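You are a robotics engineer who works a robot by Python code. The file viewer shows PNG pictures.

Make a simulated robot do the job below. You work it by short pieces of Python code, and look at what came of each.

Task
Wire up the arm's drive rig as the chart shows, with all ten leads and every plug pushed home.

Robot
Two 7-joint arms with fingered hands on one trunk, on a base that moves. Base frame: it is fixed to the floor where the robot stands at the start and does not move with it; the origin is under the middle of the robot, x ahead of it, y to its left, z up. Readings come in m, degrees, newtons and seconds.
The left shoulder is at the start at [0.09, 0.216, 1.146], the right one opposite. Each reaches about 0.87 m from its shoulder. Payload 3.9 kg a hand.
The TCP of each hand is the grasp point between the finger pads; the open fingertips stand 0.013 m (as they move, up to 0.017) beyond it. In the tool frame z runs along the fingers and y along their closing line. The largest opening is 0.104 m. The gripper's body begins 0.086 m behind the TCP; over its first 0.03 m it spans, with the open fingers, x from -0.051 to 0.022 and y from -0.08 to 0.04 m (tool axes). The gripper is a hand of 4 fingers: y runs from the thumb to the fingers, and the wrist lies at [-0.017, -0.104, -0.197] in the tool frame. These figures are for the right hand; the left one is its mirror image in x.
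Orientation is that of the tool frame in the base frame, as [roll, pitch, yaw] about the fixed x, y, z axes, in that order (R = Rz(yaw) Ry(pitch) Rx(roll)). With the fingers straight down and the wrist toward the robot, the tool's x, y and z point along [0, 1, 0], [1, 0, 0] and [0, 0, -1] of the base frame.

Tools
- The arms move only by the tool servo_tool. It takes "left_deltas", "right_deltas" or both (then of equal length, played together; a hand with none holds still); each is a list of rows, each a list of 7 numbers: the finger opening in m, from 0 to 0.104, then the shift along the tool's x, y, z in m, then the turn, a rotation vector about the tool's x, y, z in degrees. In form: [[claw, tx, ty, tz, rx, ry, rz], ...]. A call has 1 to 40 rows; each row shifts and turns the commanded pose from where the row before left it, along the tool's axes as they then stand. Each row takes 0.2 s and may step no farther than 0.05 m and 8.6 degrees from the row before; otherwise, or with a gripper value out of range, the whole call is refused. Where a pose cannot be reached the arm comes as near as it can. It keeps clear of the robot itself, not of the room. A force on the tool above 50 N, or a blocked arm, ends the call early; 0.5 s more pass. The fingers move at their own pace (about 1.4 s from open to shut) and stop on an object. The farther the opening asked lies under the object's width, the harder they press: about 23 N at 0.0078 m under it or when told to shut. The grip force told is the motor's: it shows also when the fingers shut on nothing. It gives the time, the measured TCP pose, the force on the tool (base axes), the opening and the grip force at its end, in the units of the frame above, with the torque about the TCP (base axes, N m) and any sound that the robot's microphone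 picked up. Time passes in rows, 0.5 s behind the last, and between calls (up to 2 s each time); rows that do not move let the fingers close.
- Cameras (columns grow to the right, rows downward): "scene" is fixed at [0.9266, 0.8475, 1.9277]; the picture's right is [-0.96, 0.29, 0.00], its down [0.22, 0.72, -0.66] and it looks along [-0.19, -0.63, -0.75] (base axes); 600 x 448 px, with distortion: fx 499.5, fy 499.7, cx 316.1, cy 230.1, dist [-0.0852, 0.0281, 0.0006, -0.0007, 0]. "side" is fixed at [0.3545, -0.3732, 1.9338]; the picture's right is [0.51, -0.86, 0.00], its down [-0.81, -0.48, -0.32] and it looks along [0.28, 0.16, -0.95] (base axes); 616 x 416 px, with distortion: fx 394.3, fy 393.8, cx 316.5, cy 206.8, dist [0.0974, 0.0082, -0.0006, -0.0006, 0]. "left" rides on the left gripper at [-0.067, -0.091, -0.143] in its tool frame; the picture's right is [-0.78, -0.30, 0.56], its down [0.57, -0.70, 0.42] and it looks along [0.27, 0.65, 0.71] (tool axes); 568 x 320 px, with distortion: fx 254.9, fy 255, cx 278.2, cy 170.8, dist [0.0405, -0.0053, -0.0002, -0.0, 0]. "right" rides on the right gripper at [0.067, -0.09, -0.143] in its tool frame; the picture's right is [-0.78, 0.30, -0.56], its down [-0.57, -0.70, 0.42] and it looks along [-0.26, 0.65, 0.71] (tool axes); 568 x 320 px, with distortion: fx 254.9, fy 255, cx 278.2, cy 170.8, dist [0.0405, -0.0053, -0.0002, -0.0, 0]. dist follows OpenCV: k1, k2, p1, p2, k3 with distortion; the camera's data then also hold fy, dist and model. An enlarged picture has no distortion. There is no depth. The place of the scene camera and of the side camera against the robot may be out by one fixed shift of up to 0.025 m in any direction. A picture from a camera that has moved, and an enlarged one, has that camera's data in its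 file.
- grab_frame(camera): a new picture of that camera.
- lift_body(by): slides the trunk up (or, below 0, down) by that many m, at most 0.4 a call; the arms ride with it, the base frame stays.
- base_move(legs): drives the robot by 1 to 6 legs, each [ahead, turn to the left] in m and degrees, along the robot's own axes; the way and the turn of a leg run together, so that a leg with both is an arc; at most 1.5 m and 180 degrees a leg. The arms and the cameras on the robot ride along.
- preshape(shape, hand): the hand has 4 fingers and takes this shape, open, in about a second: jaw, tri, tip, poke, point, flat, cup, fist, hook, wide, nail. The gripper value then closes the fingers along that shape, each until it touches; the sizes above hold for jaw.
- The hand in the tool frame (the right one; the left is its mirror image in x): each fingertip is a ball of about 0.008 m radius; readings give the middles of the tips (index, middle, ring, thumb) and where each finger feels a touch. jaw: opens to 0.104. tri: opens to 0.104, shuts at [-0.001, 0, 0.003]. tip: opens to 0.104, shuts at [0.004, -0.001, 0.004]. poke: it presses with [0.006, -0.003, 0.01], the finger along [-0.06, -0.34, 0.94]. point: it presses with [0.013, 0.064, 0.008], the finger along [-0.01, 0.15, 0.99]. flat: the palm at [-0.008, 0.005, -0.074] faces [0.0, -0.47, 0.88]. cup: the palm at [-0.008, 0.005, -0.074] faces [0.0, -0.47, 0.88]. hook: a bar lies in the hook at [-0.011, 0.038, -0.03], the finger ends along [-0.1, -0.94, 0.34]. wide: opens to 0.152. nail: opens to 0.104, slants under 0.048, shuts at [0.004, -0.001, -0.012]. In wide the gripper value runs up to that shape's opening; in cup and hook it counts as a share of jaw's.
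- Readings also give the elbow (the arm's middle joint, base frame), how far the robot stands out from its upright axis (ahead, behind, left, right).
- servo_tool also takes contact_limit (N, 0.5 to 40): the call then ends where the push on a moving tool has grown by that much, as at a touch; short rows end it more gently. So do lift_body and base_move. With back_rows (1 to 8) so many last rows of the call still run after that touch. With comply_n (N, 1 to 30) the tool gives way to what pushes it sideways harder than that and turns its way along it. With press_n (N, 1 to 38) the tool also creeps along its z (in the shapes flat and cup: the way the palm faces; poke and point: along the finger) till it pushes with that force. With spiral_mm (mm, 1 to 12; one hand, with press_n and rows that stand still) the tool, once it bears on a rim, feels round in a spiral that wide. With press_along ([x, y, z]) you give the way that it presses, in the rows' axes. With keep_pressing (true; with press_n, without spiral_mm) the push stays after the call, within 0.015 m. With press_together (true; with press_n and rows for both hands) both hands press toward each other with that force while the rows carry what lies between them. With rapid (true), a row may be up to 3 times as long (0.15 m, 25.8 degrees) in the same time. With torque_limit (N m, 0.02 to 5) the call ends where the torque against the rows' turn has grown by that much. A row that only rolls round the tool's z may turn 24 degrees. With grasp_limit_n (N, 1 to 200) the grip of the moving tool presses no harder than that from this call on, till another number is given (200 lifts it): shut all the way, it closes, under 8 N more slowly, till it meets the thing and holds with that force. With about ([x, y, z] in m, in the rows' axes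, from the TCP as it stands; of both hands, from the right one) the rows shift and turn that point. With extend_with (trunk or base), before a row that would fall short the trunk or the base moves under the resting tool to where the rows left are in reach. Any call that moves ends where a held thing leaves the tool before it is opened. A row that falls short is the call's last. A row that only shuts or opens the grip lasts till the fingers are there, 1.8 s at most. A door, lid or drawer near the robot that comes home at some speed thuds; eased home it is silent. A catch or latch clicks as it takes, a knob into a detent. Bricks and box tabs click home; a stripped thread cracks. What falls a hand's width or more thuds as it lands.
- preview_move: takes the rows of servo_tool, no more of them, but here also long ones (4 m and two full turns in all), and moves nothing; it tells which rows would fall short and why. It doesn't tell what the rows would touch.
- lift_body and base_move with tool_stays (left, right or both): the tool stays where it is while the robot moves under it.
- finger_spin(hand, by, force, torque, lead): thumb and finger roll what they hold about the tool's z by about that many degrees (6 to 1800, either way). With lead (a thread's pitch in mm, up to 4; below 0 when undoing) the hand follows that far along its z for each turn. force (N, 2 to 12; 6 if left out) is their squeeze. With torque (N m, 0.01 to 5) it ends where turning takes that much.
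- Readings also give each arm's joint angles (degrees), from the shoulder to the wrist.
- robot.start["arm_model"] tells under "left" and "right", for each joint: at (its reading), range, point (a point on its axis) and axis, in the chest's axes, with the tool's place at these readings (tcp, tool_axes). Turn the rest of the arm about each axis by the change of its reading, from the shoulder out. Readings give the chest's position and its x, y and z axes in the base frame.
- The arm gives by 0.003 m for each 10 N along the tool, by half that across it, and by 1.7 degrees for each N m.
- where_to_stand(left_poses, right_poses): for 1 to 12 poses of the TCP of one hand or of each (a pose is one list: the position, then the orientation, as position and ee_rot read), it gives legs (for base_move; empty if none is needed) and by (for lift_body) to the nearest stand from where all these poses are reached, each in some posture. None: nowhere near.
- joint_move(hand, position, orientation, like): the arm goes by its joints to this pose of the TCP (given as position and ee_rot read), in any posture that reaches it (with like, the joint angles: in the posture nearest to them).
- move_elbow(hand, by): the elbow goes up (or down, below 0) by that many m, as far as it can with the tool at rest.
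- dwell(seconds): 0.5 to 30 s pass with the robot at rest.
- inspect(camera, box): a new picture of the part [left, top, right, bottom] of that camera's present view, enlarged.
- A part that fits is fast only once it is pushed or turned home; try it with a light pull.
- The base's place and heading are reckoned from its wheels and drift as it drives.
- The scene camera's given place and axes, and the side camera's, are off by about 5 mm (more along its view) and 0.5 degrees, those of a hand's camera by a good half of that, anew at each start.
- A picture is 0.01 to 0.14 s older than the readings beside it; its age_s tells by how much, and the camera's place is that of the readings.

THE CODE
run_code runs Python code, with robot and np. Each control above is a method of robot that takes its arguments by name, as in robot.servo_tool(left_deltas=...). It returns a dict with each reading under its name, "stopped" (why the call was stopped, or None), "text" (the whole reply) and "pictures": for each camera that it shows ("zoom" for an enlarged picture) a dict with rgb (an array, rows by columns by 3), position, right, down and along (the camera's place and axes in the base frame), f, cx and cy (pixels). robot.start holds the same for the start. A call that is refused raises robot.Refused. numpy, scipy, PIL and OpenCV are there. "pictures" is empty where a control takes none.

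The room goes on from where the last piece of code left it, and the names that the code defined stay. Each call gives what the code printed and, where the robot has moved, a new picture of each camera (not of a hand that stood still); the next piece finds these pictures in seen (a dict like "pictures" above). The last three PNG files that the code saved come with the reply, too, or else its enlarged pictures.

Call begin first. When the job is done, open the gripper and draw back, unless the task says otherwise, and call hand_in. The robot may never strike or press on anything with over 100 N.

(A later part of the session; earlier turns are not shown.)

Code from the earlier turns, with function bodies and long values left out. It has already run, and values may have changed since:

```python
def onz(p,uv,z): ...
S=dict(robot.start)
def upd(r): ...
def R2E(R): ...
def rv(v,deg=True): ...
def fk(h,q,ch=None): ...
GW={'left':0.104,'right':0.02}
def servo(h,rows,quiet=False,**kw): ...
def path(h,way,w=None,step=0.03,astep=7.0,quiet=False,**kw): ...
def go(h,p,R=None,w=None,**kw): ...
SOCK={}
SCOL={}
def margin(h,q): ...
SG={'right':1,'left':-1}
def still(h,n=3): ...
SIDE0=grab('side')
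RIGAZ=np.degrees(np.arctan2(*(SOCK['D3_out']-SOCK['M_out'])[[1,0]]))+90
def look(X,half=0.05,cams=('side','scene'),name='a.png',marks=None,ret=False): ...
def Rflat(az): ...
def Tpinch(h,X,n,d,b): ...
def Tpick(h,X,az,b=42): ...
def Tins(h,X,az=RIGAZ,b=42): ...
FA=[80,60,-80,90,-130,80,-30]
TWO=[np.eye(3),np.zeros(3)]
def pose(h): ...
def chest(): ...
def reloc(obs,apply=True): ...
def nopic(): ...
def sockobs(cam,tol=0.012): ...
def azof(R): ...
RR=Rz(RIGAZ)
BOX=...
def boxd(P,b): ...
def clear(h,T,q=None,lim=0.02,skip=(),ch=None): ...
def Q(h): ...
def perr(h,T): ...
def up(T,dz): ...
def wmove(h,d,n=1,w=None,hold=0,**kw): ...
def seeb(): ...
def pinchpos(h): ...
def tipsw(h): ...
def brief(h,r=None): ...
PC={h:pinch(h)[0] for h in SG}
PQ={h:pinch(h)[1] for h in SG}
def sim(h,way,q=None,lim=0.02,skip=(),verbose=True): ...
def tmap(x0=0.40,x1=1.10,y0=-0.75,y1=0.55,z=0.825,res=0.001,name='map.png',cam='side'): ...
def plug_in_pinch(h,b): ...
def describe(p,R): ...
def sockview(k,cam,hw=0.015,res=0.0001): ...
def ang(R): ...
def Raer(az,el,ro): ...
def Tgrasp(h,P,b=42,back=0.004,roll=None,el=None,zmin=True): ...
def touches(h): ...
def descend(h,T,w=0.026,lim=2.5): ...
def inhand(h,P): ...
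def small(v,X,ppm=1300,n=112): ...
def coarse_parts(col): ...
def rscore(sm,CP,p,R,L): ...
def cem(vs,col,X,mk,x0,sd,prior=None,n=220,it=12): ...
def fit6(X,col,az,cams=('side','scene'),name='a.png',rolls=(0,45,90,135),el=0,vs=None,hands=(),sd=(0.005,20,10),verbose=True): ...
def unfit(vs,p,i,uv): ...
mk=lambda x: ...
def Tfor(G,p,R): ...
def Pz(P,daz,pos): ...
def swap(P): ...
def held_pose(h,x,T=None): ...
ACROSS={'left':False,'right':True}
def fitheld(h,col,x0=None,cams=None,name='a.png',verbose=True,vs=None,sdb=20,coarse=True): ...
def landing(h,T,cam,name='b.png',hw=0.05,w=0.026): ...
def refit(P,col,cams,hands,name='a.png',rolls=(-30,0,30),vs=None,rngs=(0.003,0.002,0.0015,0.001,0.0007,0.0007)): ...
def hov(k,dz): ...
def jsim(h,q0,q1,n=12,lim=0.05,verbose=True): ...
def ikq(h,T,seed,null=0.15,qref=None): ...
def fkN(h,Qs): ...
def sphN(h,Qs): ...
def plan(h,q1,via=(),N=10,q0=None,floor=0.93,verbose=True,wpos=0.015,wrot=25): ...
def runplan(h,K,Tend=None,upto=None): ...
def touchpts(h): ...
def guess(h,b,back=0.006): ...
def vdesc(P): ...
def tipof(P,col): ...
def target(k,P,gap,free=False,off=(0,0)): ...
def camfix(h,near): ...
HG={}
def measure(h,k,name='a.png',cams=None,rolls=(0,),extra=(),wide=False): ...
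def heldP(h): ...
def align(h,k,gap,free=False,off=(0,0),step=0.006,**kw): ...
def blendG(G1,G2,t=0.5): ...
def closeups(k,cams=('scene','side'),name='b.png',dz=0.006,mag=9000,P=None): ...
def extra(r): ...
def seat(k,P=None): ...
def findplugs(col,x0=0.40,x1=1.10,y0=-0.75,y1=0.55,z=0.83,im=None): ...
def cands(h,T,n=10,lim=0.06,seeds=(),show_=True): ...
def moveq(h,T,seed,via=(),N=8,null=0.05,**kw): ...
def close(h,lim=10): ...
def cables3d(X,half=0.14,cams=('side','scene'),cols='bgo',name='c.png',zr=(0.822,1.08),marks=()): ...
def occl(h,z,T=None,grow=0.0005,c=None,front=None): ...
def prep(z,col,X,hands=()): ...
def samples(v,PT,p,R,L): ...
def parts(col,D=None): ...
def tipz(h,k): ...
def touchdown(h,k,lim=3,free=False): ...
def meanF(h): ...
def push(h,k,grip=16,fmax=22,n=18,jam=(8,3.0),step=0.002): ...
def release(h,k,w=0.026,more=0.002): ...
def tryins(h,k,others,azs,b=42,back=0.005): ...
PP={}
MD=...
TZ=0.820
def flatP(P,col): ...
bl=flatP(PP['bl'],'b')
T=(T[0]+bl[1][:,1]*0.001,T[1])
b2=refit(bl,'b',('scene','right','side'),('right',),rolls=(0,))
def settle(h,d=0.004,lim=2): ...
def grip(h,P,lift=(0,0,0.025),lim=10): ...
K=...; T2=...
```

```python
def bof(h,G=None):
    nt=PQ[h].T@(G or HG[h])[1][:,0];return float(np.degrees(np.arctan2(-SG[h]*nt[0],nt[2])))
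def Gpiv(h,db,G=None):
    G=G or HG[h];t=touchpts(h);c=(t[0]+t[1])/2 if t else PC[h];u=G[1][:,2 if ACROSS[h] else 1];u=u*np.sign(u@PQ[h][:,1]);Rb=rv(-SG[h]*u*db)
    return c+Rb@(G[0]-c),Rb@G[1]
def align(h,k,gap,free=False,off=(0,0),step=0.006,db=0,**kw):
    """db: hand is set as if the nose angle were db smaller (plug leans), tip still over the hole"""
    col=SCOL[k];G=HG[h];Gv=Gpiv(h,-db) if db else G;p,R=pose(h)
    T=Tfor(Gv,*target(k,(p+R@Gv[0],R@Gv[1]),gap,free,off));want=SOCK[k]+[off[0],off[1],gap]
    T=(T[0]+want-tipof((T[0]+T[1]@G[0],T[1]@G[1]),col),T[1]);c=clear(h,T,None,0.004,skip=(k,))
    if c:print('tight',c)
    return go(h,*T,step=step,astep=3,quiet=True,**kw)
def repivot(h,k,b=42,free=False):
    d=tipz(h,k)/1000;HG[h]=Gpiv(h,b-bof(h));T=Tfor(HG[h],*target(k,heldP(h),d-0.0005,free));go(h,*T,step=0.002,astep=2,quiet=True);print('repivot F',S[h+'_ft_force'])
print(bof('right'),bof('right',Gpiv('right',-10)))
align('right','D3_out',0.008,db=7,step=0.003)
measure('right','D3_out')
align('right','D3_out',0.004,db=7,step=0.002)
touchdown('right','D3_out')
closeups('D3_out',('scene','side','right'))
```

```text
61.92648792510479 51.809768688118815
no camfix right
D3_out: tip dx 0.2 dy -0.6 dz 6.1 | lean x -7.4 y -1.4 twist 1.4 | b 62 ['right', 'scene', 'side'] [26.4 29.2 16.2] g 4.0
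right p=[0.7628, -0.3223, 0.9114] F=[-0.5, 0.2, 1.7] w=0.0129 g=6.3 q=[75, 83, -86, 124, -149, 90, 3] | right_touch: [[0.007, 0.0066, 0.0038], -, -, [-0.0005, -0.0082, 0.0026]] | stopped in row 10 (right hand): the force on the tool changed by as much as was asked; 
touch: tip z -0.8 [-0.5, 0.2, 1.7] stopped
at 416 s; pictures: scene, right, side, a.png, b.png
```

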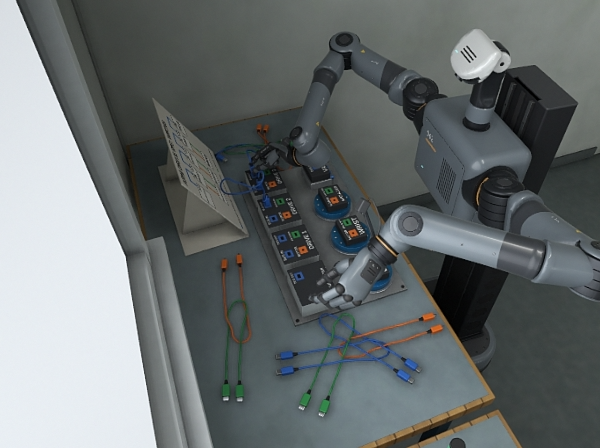

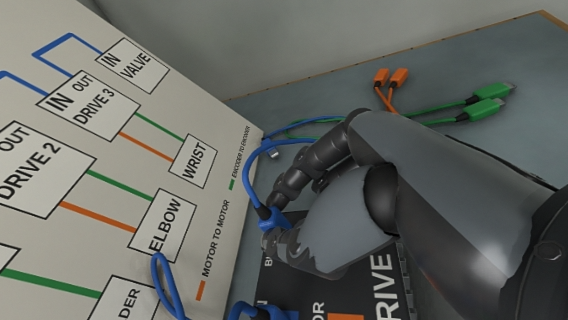

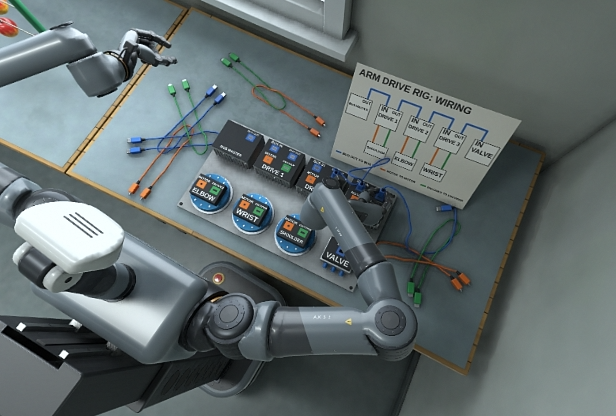

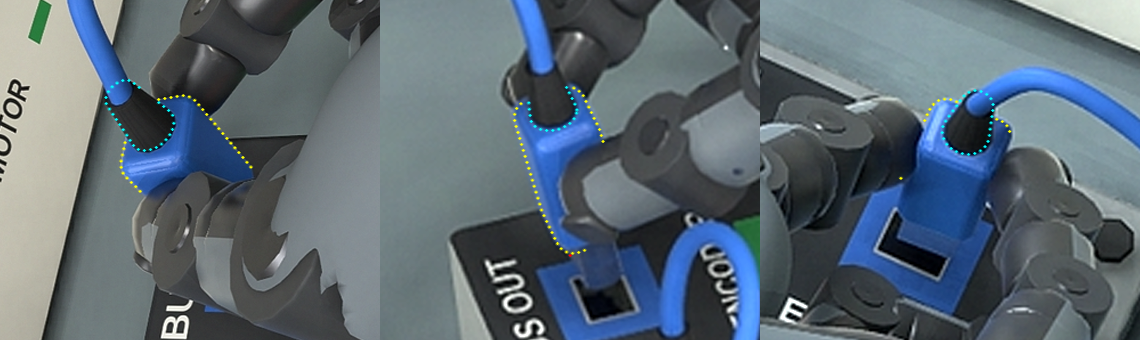

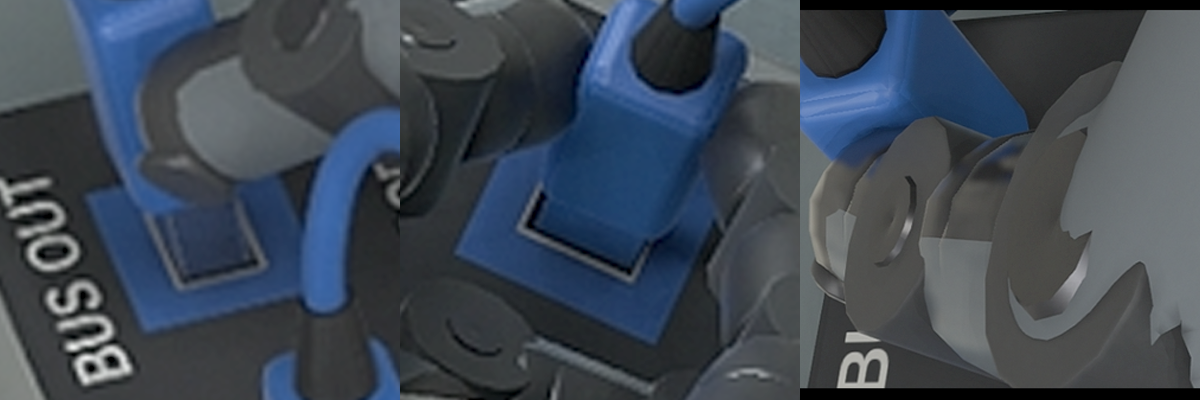

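```python
wmove('right',[0,0,-0.002],n=2,hold=2);print(meanF('right'),tipz('right','D3_out'))
repivot('right','D3_out',43)
measure('right','D3_out')
P=measure.P;t=RR.T@(tipof(P,'b')-SOCK['D3_out'])
if np.abs(t[:2]).max()<0.003 and t[2]<0.0005 and P[1][2,0]<-np.cos(np.radians(8)):
    if push('right','D3_out'):release('right','D3_out',w=0.024)
closeups('D3_out',('scene','side','right'))
```

```text
[-0.29  1.31  3.08] -2.8416788077557653
repivot F [0.9, -0.6, 3.6]
no camfix right
D3_out: tip dx -0.0 dy 2.9 dz -1.1 | lean x -3.3 y 1.8 twist 4.0 | b 46 ['right', 'scene', 'side'] [27.2 19.5  5.7] g 10.3
push [(np.float64(1.2), np.float64(4.2)), (np.float64(3.2), np.float64(7.3)), (np.float64(3.6), np.float64(6.6)), (np.float64(6.9), np.float64(9.1)), (np.float64(5.7), np.float64(10.7)), (np.float64(8.2), np.float64(12.1)), (np.float64(10.6), np.float64(13.3)), (np.float64(13.0), np.float64(11.6)), 'heard: snap'] F [-1.01 -0.46 11.63] g 16.2
home F [-1.53 -2.01 14.93] depth 13.4
at 434 s; pictures: scene, right, side, a.png, b.png
```

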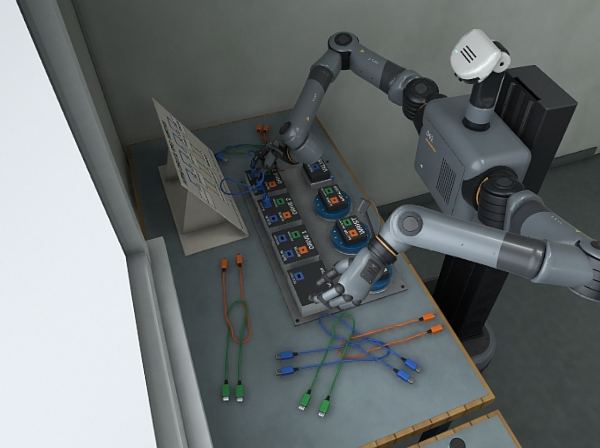

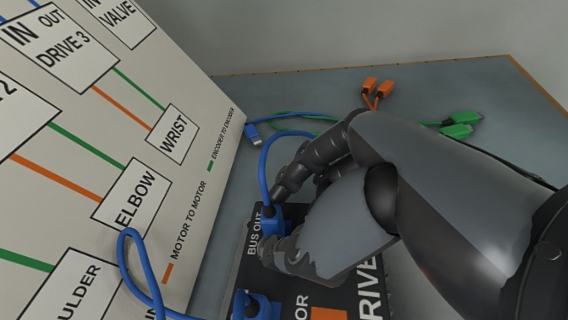

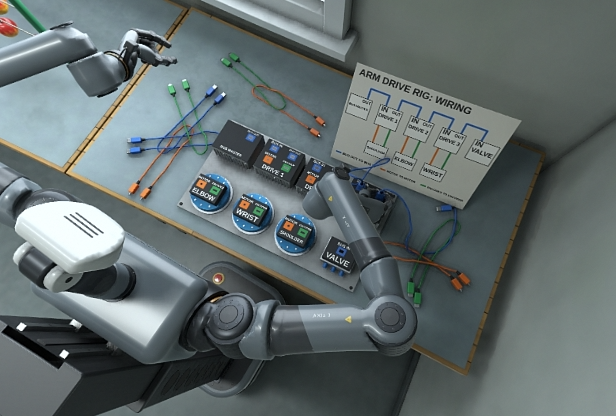

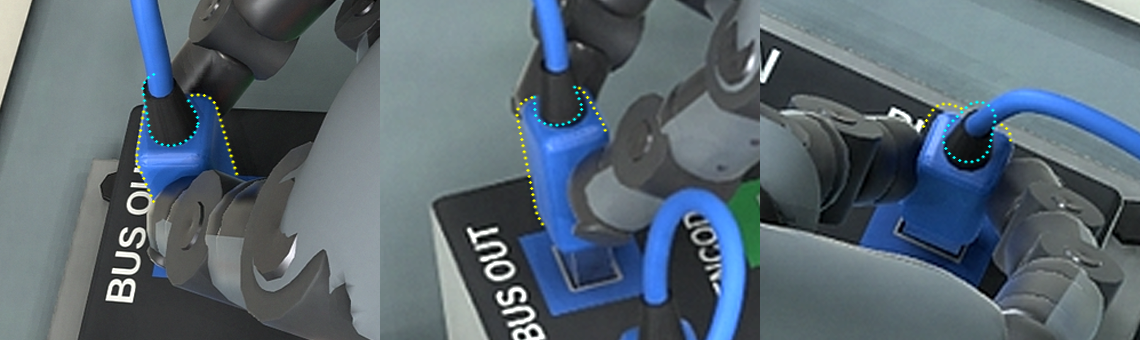

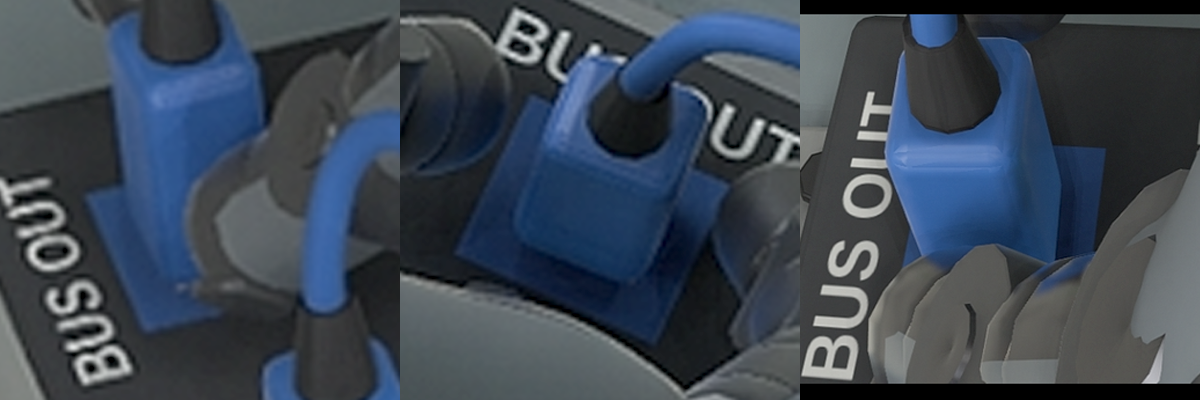

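```python
def retreat(h,d=0.05,up_=0.06):
    R=pose(h)[1];v=-(R@PQ[h])[:,2];r=wmove(h,v*d,n=int(d/0.005),contact_limit=3)
    if not r.get('stopped'):r=wmove(h,[0,0,up_],n=int(up_/0.01),contact_limit=3)
    return r
retreat('right')
T=Tpick('right',[0.50,-0.55,1.02],-85,90);q=cands('right',T,n=6,seeds=[[10,70,10,120,40,-80,20]])
moveq('right',T,[10,70,10,120,40,-80,20],via=[[0.62,-0.45,1.04]],N=8)
tmap(0.44,0.94,-0.76,-0.22,res=0.0007);look([0.70,-0.50,0.83],0.09,cams=('scene','right'),name='a.png');
```

```text
[-33  50  69 131  79 -94   6] 13 elbow [ 0.14 -0.45  0.99] []
[-33  50  69 131  78 -95   6] 13 elbow [ 0.15 -0.45  0.99] []
[134  29 107 133  92  76  55] 11 elbow [ 0.49 -0.24  1.35] []
plan cost 80.9 dev mm 39 zdev 44 margin 4 step 49.0 other 0.408 {}
right p=[0.5025, -0.5535, 1.024] F=[0.2, -0.5, 0.6] w=0.0251 g=0.2 q=[-49, 55, 73, 132, 85, -82, 8]
at 451 s; pictures: scene, right, side, map.png, a.png
```

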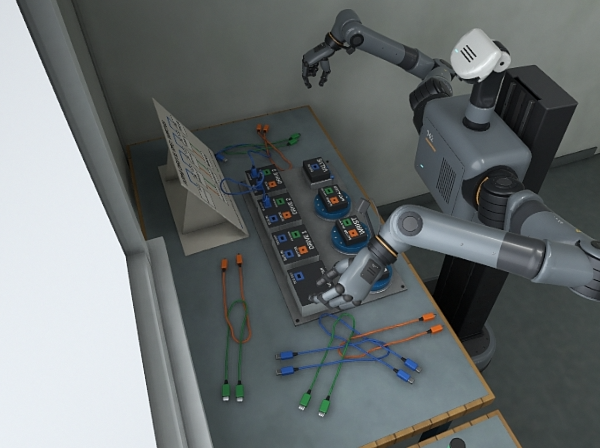

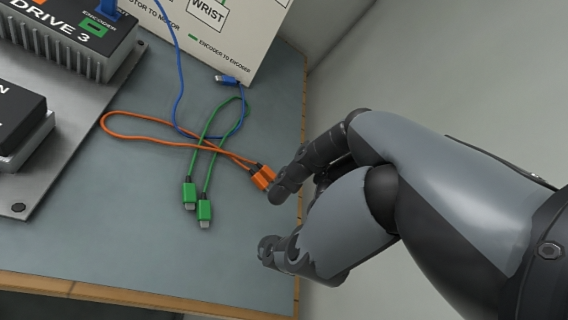

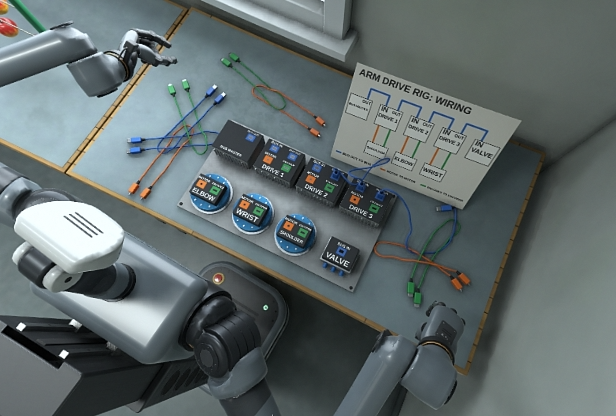

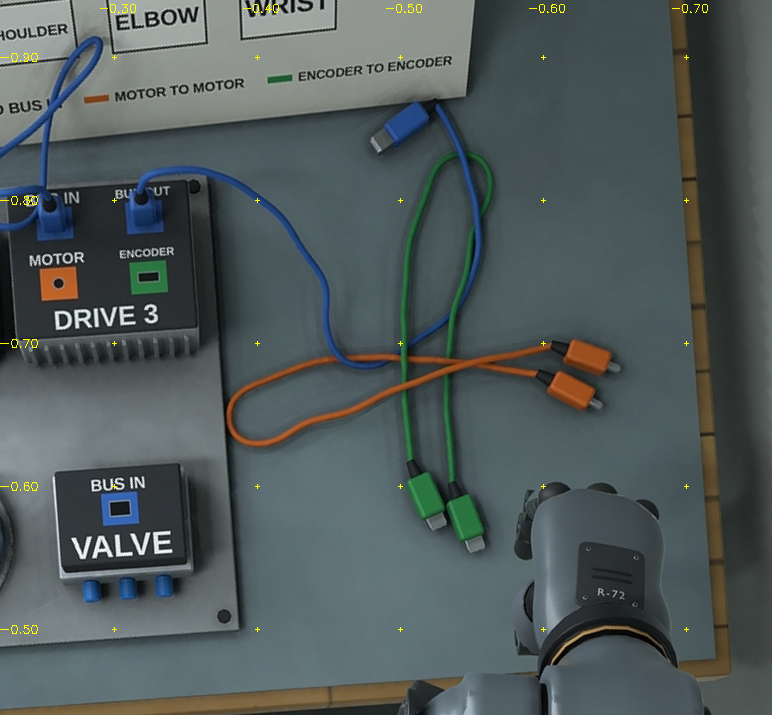

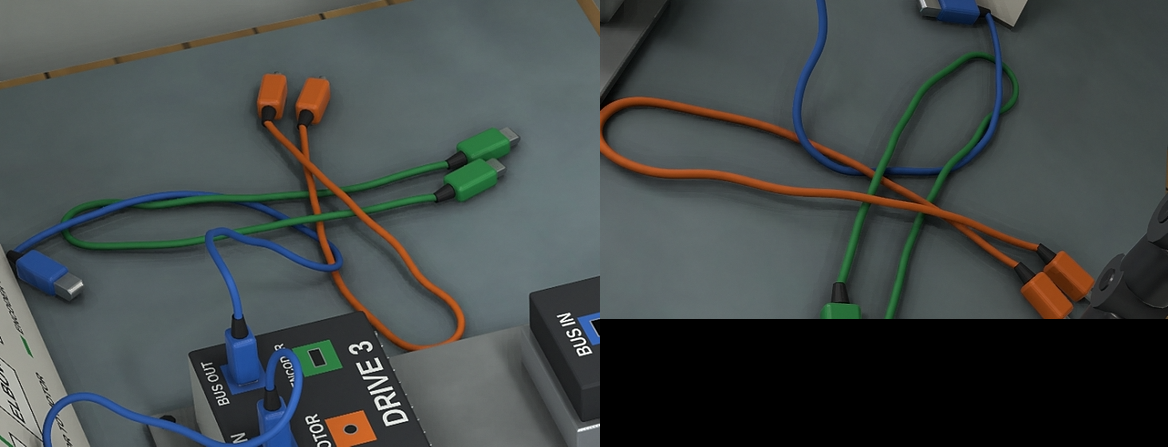

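```python
o1=fit6([0.69,-0.63,0.828],'o',-103,rolls=(0,30,60),sd=(0.002,6,2),name='a.png')
o2=fit6([0.666,-0.618,0.828],'o',-118,rolls=(0,30,60),sd=(0.002,6,2),name=None)
gl=fit6([0.594,-0.517,0.826],'g',-152,rolls=(0,),sd=(0.002,6,2),name=None)
gr=fit6([0.579,-0.546,0.826],'g',-160,rolls=(0,),sd=(0.002,6,2),name=None)
bb=fit6([0.852,-0.503,0.829],'b',125,sd=(0.003,8,6),name='b.png')
T=Tgrasp('right',flatP(o1,'o'),b=42,back=0.005,roll=-2);landing('right',T,'side','c.png',w=0.022)
```

```text
o p=[ 0.6892 -0.6304  0.8271] az=-110.3 el=1.2 roll=1.7 ['side', 'scene'] [57.  41.1] coarse 1693 alts [(98, 2), (98, -89), (89, 39)]
o p=[ 0.6661 -0.6192  0.8271] az=-117.8 el=1.0 roll=-0.7 ['side', 'scene'] [56.6 40.4] coarse 1766 alts [(97, -1), (96, 89), (89, 41)]
g p=[ 0.5928 -0.5178  0.8255] az=-156.0 el=-0.5 roll=0.2 ['side', 'scene'] [59.2 43.9] coarse 2073 alts [(103, 0)]
g p=[ 0.5773 -0.5453  0.8258] az=-158.9 el=-0.3 roll=-2.5 ['side', 'scene'] [55.7 38.1] coarse 2069 alts [(94, -2)]
b p=[ 0.8521 -0.5037  0.8272] az=126.3 el=0.1 roll=-0.3 ['side', 'scene'] [48.2 48.6] coarse 1577 alts [(97, 0), (97, 0), (80, -76), (80, -76)]
at 451 s; pictures: a.png, b.png, c.png
```

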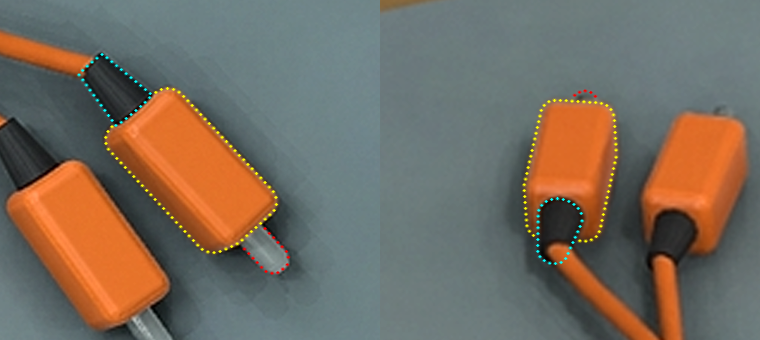

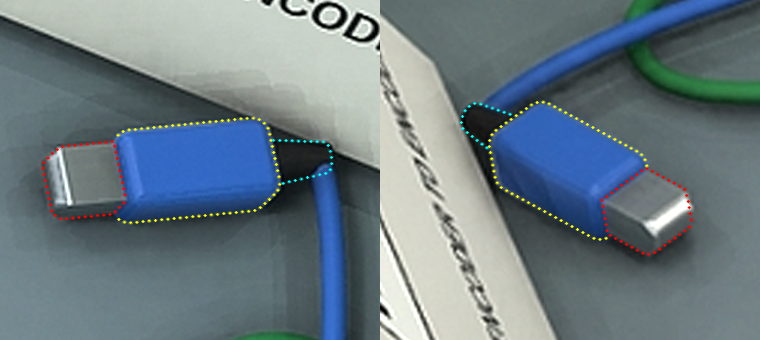

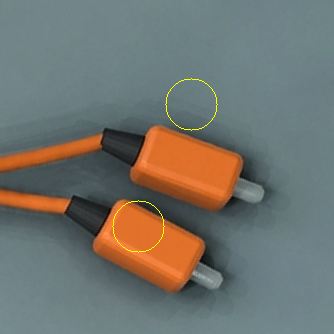

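```python
def Ttip(h,which,X,az,b,w,roll=0):
    """pose that puts a fingertip (0 index,1 thumb) at X"""
    R_=Raer(az,0,roll);R=Tpinch(h,X,R_[:,0],-R_[:,2],b)[1];t=[np.array([SG[h]*0.0086,0.0075+w/2,0.0043]),np.array([0,-0.0093-w/2,0.0024])][which]
    return np.array(X,float)-R@t,R
o1=flatP(o1,'o');n,wv=o1[1][:,0],o1[1][:,1]
def at(P,a_,b_,z=0.0125): 
    X=P[0]+P[1][:,0]*a_+P[1][:,1]*b_;X[2]=TZ+z;return X
A=Ttip('right',1,at(o1,0.0245,-0.0135),-110,78,0.05);B=Ttip('right',1,at(o1,0.021,-0.026),-110,78,0.05);Cc=Ttip('right',1,at(o1,-0.004,-0.034),-110,78,0.05)
sim('right',[up(A,0.06),A,B,Cc],lim=0.03)
go('right',*up(A,0.05),w=0.05,step=0.02,quiet=True);go('right',*up(A,0.012),step=0.008,quiet=True);go('right',*A,step=0.003,contact_limit=2.5)
path('right',[B,Cc],step=0.003,contact_limit=4)
wmove('right',[0,0,0.03],n=4);go('right',*Tpick('right',[0.60,-0.62,0.95],-100,75),w=0.023,quiet=True)
o1=fit6(o1[0],'o',-110,rolls=(0,45),sd=(0.003,8,2),name=None,cams=('side','scene','right'),hands=('right',))
T=Tgrasp('right',flatP(o1,'o'),b=42,back=0.005,roll=-2);landing('right',T,'right','c.png',w=0.022)
```

```text
sim margin 15 err 0.0 q [-13  71   4 100  34 -62  47] {}
right p=[0.6987, -0.6672, 0.8373] F=[0.5, 0.2, -0.1] w=0.0489 g=0.0 q=[-11, 82, -5, 93, 41, -52, 51]
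right p=[0.6884, -0.6337, 0.8383] F=[0.4, 0.8, -0.1] w=0.0491 g=0.0 q=[-17, 83, -1, 101, 38, -55, 56]
o p=[ 0.6971 -0.6231  0.8261] az=-120.9 el=-0.5 roll=-1.5 ['side', 'scene', 'right'] [34.3 25.9 48.1] coarse 2893 alts [(108, -1), (108, 89)]
at 463 s; pictures: scene, right, side, c.png
```

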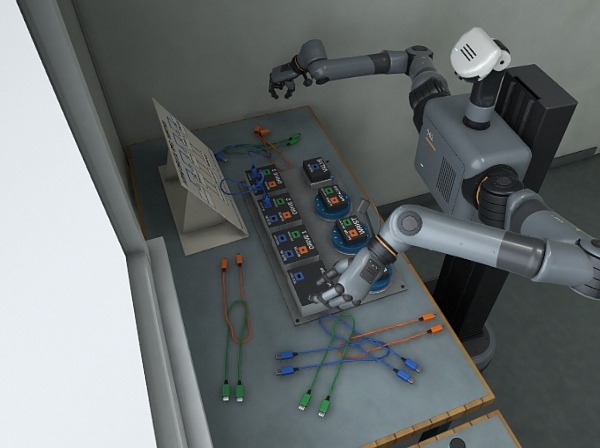

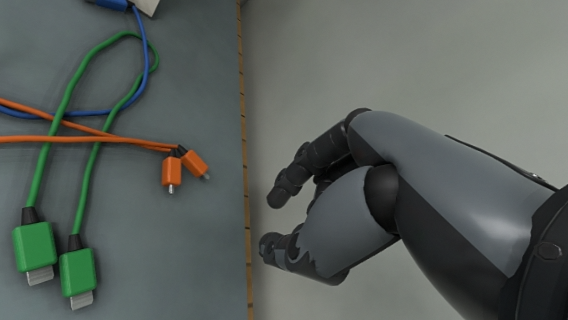

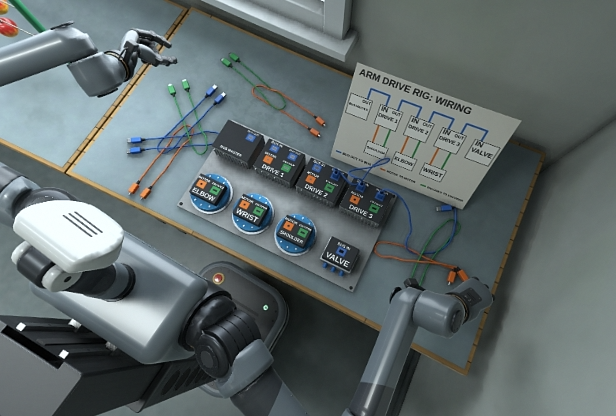

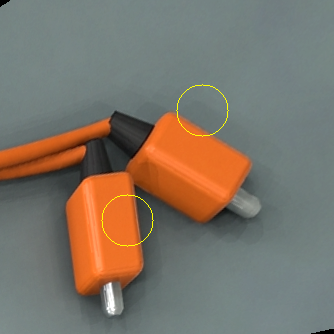

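```python
o1=flatP(o1,'o')
o2=flatP(fit6([0.668,-0.602,0.828],'o',-175,rolls=(0,),sd=(0.003,8,2),name=None,cams=('side','scene','right'),hands=('right',)),'o')
def fingerpts(h,T,w):
    s=np.array([SG[h],1,1]);o=(w-0.026)/2;P=[];r=[]
    for ch in([((0.0086,0.0205+o,0.0043),0.008),((0.009,0.0265+o*.85,-0.0115),0.01),((0.011,0.033+o*.6,-0.034),0.011)],[((0,-0.0223-o,0.0024),0.0085),((0,-0.0295-o*.85,-0.017),0.0105),((0.002,-0.037-o*.5,-0.049),0.013)]):
        for (a,ra),(b,rb) in zip(ch[:-1],ch[1:]):
            for t in np.linspace(0,1,5):P.append((np.array(a)*(1-t)+np.array(b)*t)*s);r.append(ra*(1-t)+rb*t)
    return np.array(P)@T[1].T+T[0],np.array(r)
def gapto(h,T,w,P,col):
    X,r=fingerpts(h,T,w);return round(float((boxd(X,(P[0],P[1],MD[col][:3]/2-0.003))-0.003-r).min()*1000),1)
for b_ in(45,55,65):print(b_,[(bk,gapto('right',up(Tgrasp('right',o1,b=b_,back=bk,roll=-2),0.001),0.021,o2,'o')) for bk in(0.004,0,-0.003,-0.006)])
cands('right',Tgrasp('right',o1,b=55,back=0,roll=-2),n=0,seeds=[Q('right'),[40,80,-60,80,0,-70,60]])
for az in(-30,0,30):cands('right',Tins('right',hov('D3_mot',0.017),RIGAZ+az,50),seeds=[FA],n=0,lim=0.02)
nopic()
```

```text
o p=[ 0.677  -0.5997  0.8271] az=-172.1 el=-2.1 roll=-1.3 ['side', 'scene', 'right'] [50.2 45.6 -0.8] coarse 2965 alts [(95, -1)]
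45 [(0.004, -10.3), (0, -7.9), (-0.003, -7.4), (-0.006, -6.0)]
55 [(0.004, -9.3), (0, -7.1), (-0.003, -5.6), (-0.006, -4.3)]
65 [(0.004, -8.3), (0, -6.2), (-0.003, -4.2), (-0.006, -2.6)]
[ 16  84 -40  98  25 -80  68] 35 elbow [ 0.34 -0.5   1.08] [('table', 'iPIP', 29)]
[ 22  88 -49  99  28 -78  72] 37 elbow [ 0.34 -0.51  1.1 ] [('table', 'iPIP', 29)]
[ 104   56 -114  108 -108   98   37] 17 elbow [ 0.53 -0.36  1.24] [('drives', 'rDIP', 8), ('p:D3_in', 'ttip', 15)]
[  85   78  -94  128 -136   92   12] 16 elbow [ 0.46 -0.45  1.19] [('drives', 'itip', 8)]
[  42   99  -53  135 -145   61  -20] 9 elbow [ 0.34 -0.5   1.18] [('drives', 'rPIP', 1), ('p:D3_in', 'itip', 17)]
at 463 s; pictures: none, as the robot has not moved
```

```python
def nudge(h,which,pts,az,b=80,w=0.06,z=0.0125,lim=4):
    Ts=[Ttip(h,which,[p[0],p[1],TZ+z],az,b,w) for p in pts]
    q,m,e,wr=sim(h,[up(Ts[0],0.05)]+Ts,lim=0.015)
    if e>0.003:return
    go(h,*up(Ts[0],0.05),w=w,step=0.02,quiet=True);go(h,*up(Ts[0],0.014),step=0.008,quiet=True);r=go(h,*Ts[0],step=0.003,contact_limit=2.5,quiet=True)
    path(h,Ts[1:],step=0.003,contact_limit=lim,quiet=True);wmove(h,[0,0,0.035],n=4)
nudge('right',1,[(0.667,-0.627),(0.690,-0.631),(0.712,-0.636)],-95)
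go('right',*Tpick('right',[0.62,-0.64,0.95],-95,75),w=0.023,quiet=True)
o1=fit6([0.718,-0.625,0.827],'o',-80,rolls=(0,45),sd=(0.005,15,2),name=None,cams=('side','scene','right'),hands=('right',))
o2=flatP(fit6(o2[0],'o',-175,rolls=(0,),sd=(0.004,10,2),name=None,cams=('side','scene','right'),hands=('right',)),'o')
T=Tgrasp('right',flatP(o1,'o'),b=45,back=0.003,roll=-2);landing('right',T,'right','c.png',w=0.022);print(gapto('right',T,0.022,o2,'o'))
```

```text
sim margin 27 err 0.0 q [  2  76  -8  86  50 -49  27] {}
o p=[ 0.7215 -0.6226  0.8285] az=-64.9 el=3.4 roll=3.7 ['side', 'scene', 'right'] [51.9 42.4  9.3] coarse 2763 alts [(104, 4), (75, 45)]
o p=[ 0.6767 -0.5999  0.827 ] az=-173.0 el=-0.1 roll=0.0 ['side', 'scene', 'right'] [49.7 48.5  0.5] coarse 2978 alts [(99, 0)]
2.5
at 474 s; pictures: scene, right, side, c.png
```

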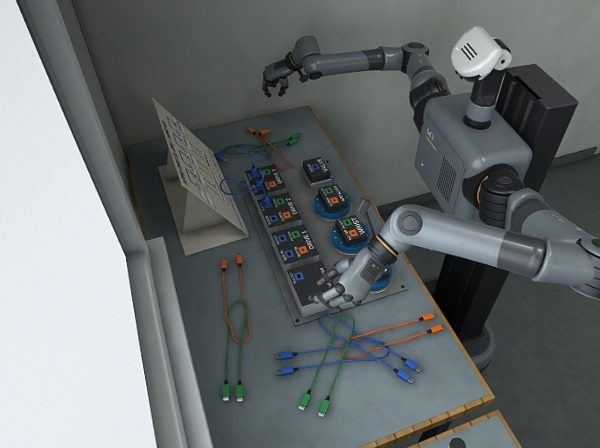

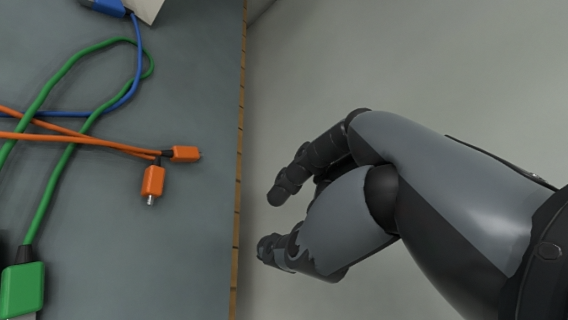

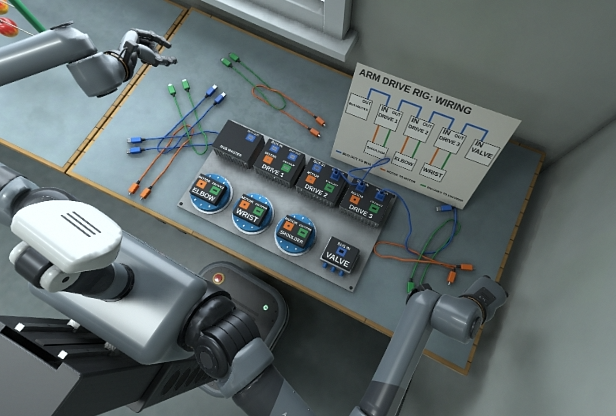

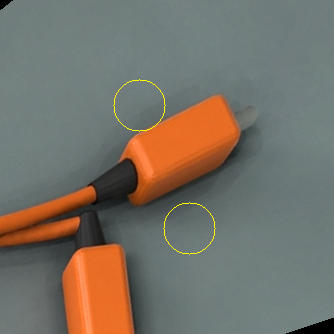

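```python
r=upd(robot.base_move(legs=[[-0.085,0]]));print(r['stopped'],S['robot x, y, heading'])
go('right',*Tpick('right',[0.58,-0.36,1.04],-80,90),quiet=True);still('right');reloc(sockobs('right'))
def offs(h,P):
    d=P[1].T@(P[0]-pinchpos(h))*1000;return 'plug centre from pinch: ahead %.1f left %.1f up %.1f'%tuple(d)
def pick(h,P,col,b=42,back=0.005,seed=None,via=(),w=None,roll=None,across=False,hover=0.06,shift=0,el=None,N=8,check=True):
    ACROSS[h]=across;Pg=swap(P) if across else P;w=w or MD[col][2 if across else 1]+0.008
    T=Tgrasp(h,Pg,b=b,back=back,roll=ang(Pg[1])[2]-2*SG[h] if roll is None else roll,el=el);T=(T[0]+Rflat(azof(P[1]))[:,1]*shift,T[1])
    c=clear(h,T,None,0.012)
    if c:print('tight',c)
    servo(h,[[w,0,0,0,0,0,0]],quiet=True)
    if seed is not None:moveq(h,up(T,hover),seed,via=via,N=N)
    else:
        q,m,e,wr=sim(h,[up(T,hover),T],lim=0.015)
        if e>0.003:return None
        go(h,*up(T,hover),step=0.02,quiet=True)
    descend(h,up(T,0.0015),w=w)
    e=perr(h,T)[0]
    if np.linalg.norm(e[:2])>0.0017:wmove(h,[e[0]*0.7,e[1]*0.7,0])
    settle(h,0.005);print(offs(h,P));pick.T=T
    return T
o1=flatP(o1,'o')
if pick('right',o1,'o',b=44,back=0.003,w=0.022) is not None:
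    P=refit(o1,'o',('scene','right','side'),('right',),rolls=(0,));print(offs('right',P))
```

```text
None [0.1162, -0.0029, 0.1]
reloc n 6 yaw -0.063 shift at rig [-0.0017 -0.002 ] rms 0.00043
sim margin 12 err 0.0 q [  4  73 -23  85   6 -26  27] {}
at [  3.6  -2.2 -35.2] tips z [0.8655 0.866 ]
tips z [0.8668 0.8673]
plug centre from pinch: ahead 3.3 left 1.3 up -39.9
o p=[ 0.7216 -0.6249  0.8276] az=-65.0 el=3.2 roll=-3.1 ['scene', 'right', 'side'] [40.5 38.3  1.9] alts [(80, -3)]
plug centre from pinch: ahead 3.3 left 2.7 up -40.0
at 486 s; pictures: scene, right, left, side, a.png
```

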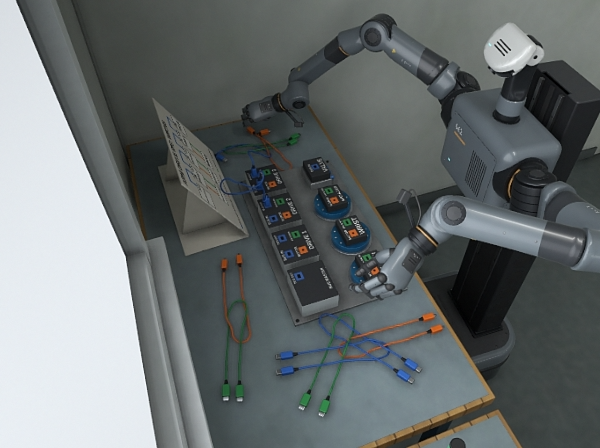

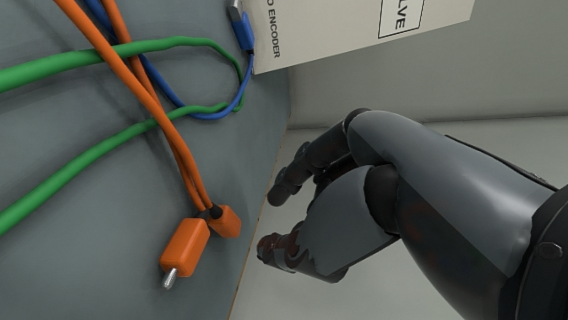

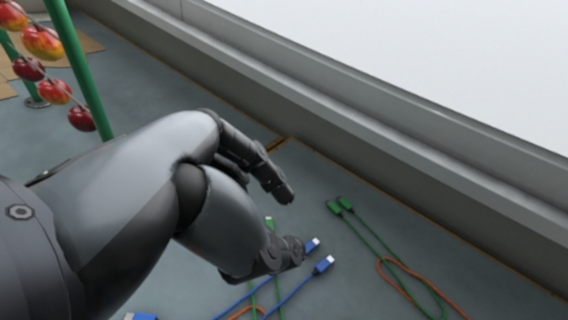

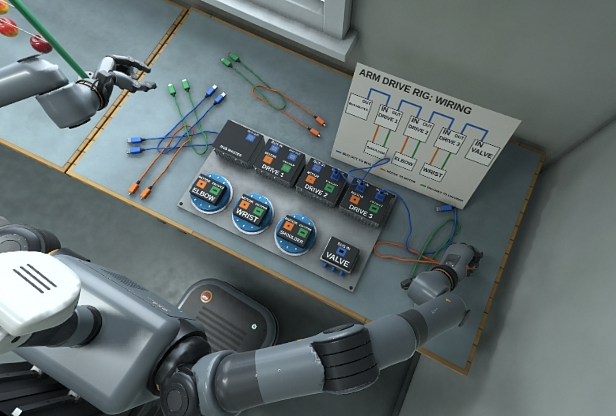

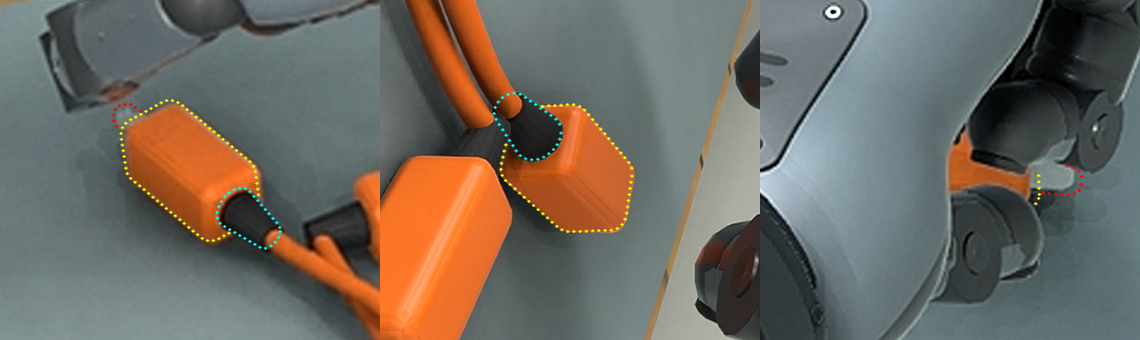

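```python
brief('right');print(extra(S));print(S['right_elbow'],S['chest position'],S['trunk travel left (down, up)'])
def servo(h,rows,quiet=False,**kw):
    r=None
    for i in range(0,len(rows),40):
        r=upd(robot.servo_tool(**{h+'_deltas':rows[i:i+40]},**kw))
        if r.get('stopped') or 'reach' in r['text']: break
    GW[h]=rows[-1][0];ex=extra(r)
    if not quiet or (ex and not ex.startswith('stopped in row')) or (ex and 'as much as was asked' not in ex): brief(h,r)
    return r
```

```text
right p=[0.7231, -0.6176, 0.8725] F=[-0.1, 0.9, -0.3] w=0.0196 g=0.1 q=[-66, 147, 1, 74, -44, -20, 155]
right hand out of reach, approached as far as the arm can: row 1 (row 1: joint 1, 2 at its end (1 is at the shoulder); short by 0.004 m and 0.0 degrees)
[0.3498, -0.4181, 1.2449] [0.1166, 0.0011, 1.1221] [-0.577, 0.363]
at 486 s; pictures: none, as the robot has not moved
```

```python
def bestq(h,T,near=None,wn=0.06,n=8,seeds=(),lim=0.03):
    near=Q(h) if near is None else np.array(near,float);qs=cands(h,T,n=n,seeds=[near]+list(seeds),show_=False);c,C=chest()
    def sc(q):
        arm=[d for k,s,d in clear(h,T,q,0.06) if s in('upper','fore','fore2','wr')];return min(margin(h,q),35)-wn*np.abs(q-near).sum()-1.0*(60-min(arm+[60]))
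    if not qs:print('no IK');return None
    return max(qs,key=sc)
wmove('right',[0,0,0.05],n=4)
T=pick.T;q=bestq('right',T,near=[35,80,-60,80,10,-25,30]);print(q.round())
o1=flatP(P,'o')
if pick('right',o1,'o',b=44,back=0.003,w=0.022,seed=q,hover=0.08) is not None:
    P=refit(o1,'o',('scene','right','side'),('right',),rolls=(0,));print(offs('right',P))
```

```text
[ 11.  84. -39.  84.  -2. -23.  49.]
plan cost 19.2 dev mm 39 zdev 13 margin 8 step 17.0 other 0.479 {}
right p=[0.7246, -0.6194, 0.9157] F=[-0.1, -0.1, 0.0] w=0.0196 g=0.1 q=[15, 96, -41, 92, 13, -24, 44]
at [-1.4 -0.7 -0.3] tips z [0.8305 0.8312]
tips z [0.8307 0.832 ]
plug centre from pinch: ahead 2.6 left -0.6 up -3.9
o p=[ 0.7212 -0.6233  0.8278] az=-64.3 el=4.0 roll=11.1 ['scene', 'right', 'side'] [14.6  5.1  6.7] alts [(26, 11)]
plug centre from pinch: ahead 0.7 left -1.1 up -3.6
at 502 s; pictures: scene, right, side, a.png
```

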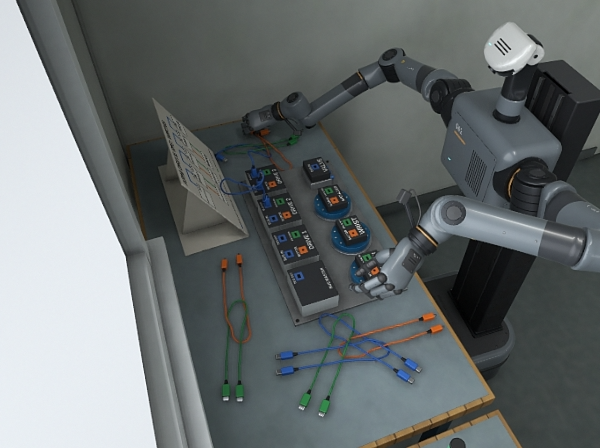

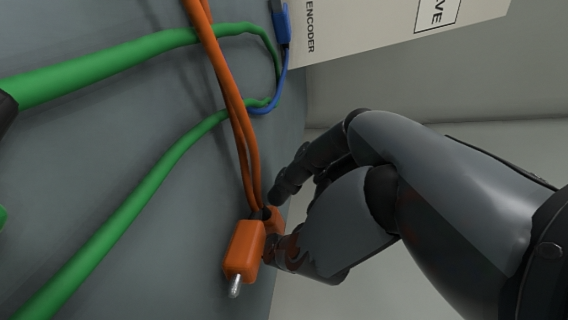

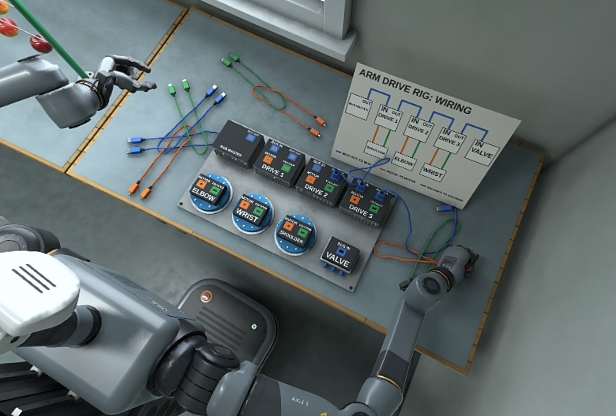

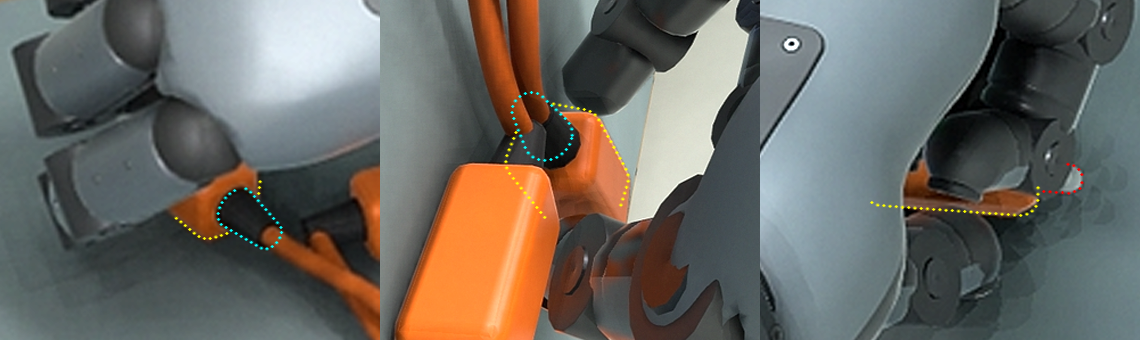

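```python
def Rup(h,az): return Tins(h,[0,0,0],az,42)[1]@PQ[h]@plug_in_pinch(h,42)@(rv([90,0,0]) if ACROSS[h] else np.eye(3))
def carry(h,k,az=0,gap=0.06,off=(-0.02,0),via=(),seed=FA,N=10,run=True,**kw):
    T=Tfor(HG[h],SOCK[k]+[off[0],off[1],gap+0.025],Rup(h,RIGAZ+az));qi=ikq(h,Tfor(HG[h],SOCK[k]+[0,0,0.016],Rup(h,RIGAZ+az)),seed);q=ikq(h,T,qi,0.02)
    print('ins q',qi.round(),'margin',round(margin(h,qi)));K=plan(h,q,via,N=N,**kw);carry.K=K;carry.T=T
    if run:runplan(h,K,T)
if grip('right',o1,lift=(0,0.004,0.03),lim=16):
    wmove('right',[-0.01,0.03,0.06],n=6)
    carry('right','D3_mot',az=15,off=(-0.03,-0.02),via=[[0.68,-0.47,0.97]])
    measure('right','D3_mot',wide=True)
look([0.70,-0.47,0.86],0.16,name='b.png');
```

```text
right p=[0.7255, -0.6197, 0.8366] F=[-0.3, 0.5, 0.3] w=0.0083 g=16.2 q=[12, 83, -39, 84, -1, -24, 46] | right_touch: [[0.0053, 0.0057, 0.0044], -, -, [0.0001, -0.007, 0.003]]
contact span 14.0 (array([0.0059, 0.0054, 0.0038]), array([ 0.0019, -0.008 ,  0.0032]))
ins q [  74.   80.  -80.  114. -136.   74.  -19.] margin 28
plan cost 12.5 dev mm 9 zdev 19 margin 22 step 22.0 other 0.433 {}
knot 3 wanted [ 30. 111. -57.  93. -11.  27.  64.]
right p=[0.6931, -0.5029, 0.9616] F=[0.1, 0.5, 0.0] w=0.0086 g=16.1 q=[4, 110, -31, 91, -12, 28, 65] | right_touch: [[0.0067, 0.0065, 0.0033], -, -, [0.0007, -0.0091, 0.0038]]
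D3_mot: tip dx -29.3 dy -245.6 dz 70.3 | lean x 66.3 y -22.0 twist -24.6 | b 48 ['right', 'scene'] [26.  24.4] g 16.1
at 511 s; pictures: scene, right, side, a.png, b.png
```

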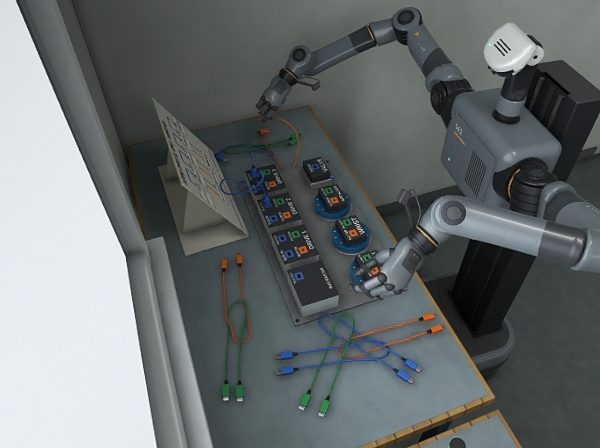

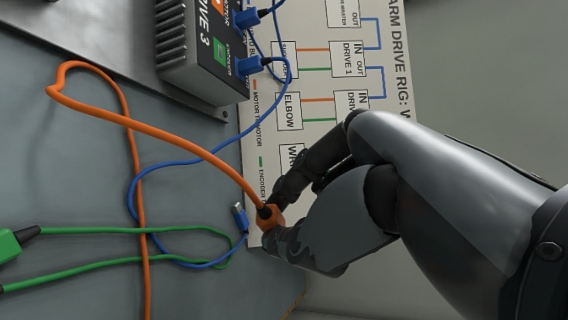

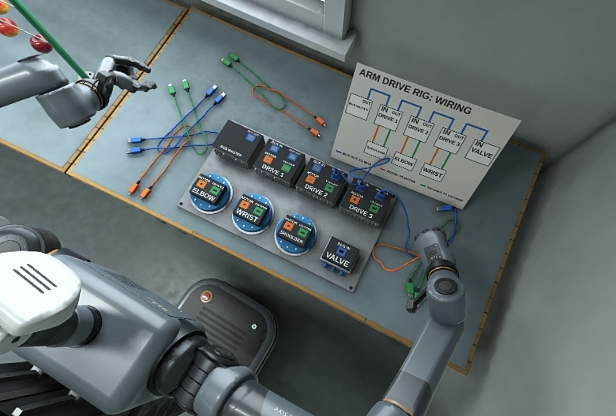

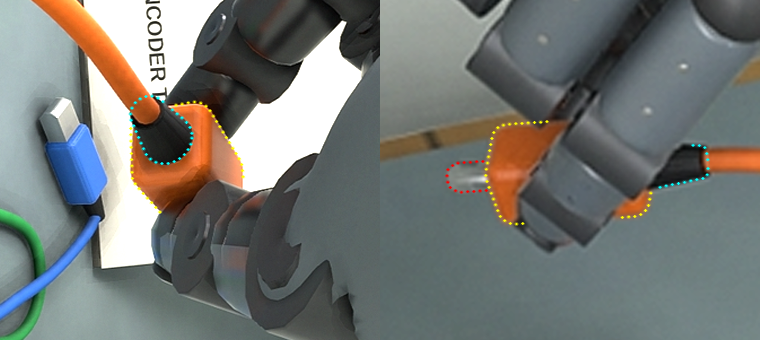

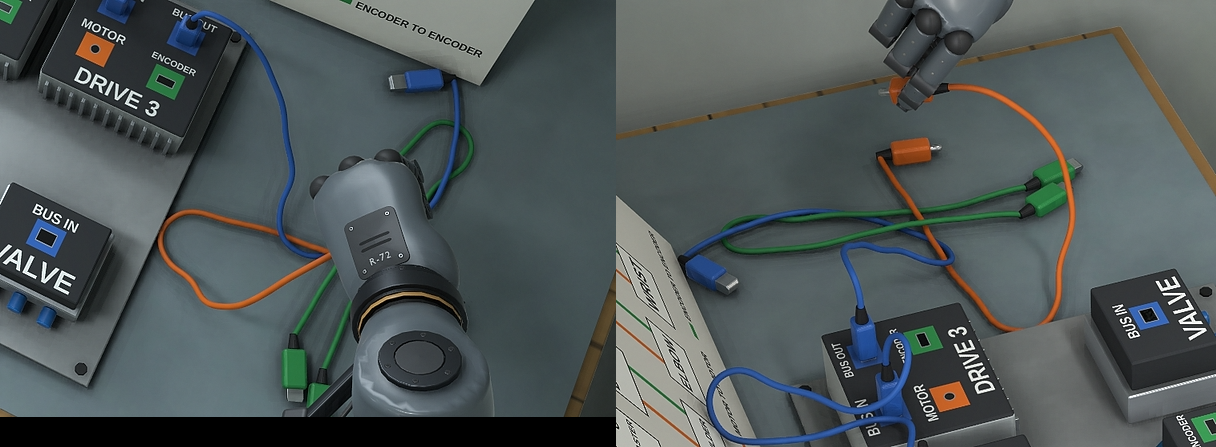

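```python
def runplan(h,K,Tend=None,upto=None):
    for i,q in enumerate(K[1:upto],1):
        T=Tend if (i==len(K)-1 and Tend is not None) else fk(h,q)
        p=TWO[0].T@(T[0]-TWO[1]);R=TWO[0].T@T[1]
        r=upd(robot.joint_move(hand=h,position=p.tolist(),orientation=R2E(R).tolist(),like=q.tolist()))
        if r.get('stopped') or np.abs(Q(h)-q).max()>55:print('HALT knot',i,'wanted',q.round());brief(h,r);return False
    print(h,'q',Q(h).round(),'wanted',q.round(),extra(r));return True
carry('right','D3_mot',az=15,off=(-0.03,-0.02),via=[[0.68,-0.42,0.98]],N=8)
measure('right','D3_mot',wide=True)
look([0.70,-0.42,0.86],0.16,name='b.png');
```

```text
ins q [  80.   76.  -87.  113. -135.   79.   -4.] margin 29
plan cost 6.7 dev mm 5 zdev 13 margin 23 step 20.0 other 0.415 {}
right q [  82.   88.  -80.  121. -128.   82.  -11.] wanted [  84.   88.  -83.  121. -128.   81.  -10.] 
D3_mot: tip dx -29.0 dy -17.1 dz 61.6 | lean x 1.2 y 1.3 twist 10.6 | b 47 ['right', 'scene', 'side'] [28.4 27.  15.1] g 16.1
at 519 s; pictures: scene, right, side, a.png, b.png
```

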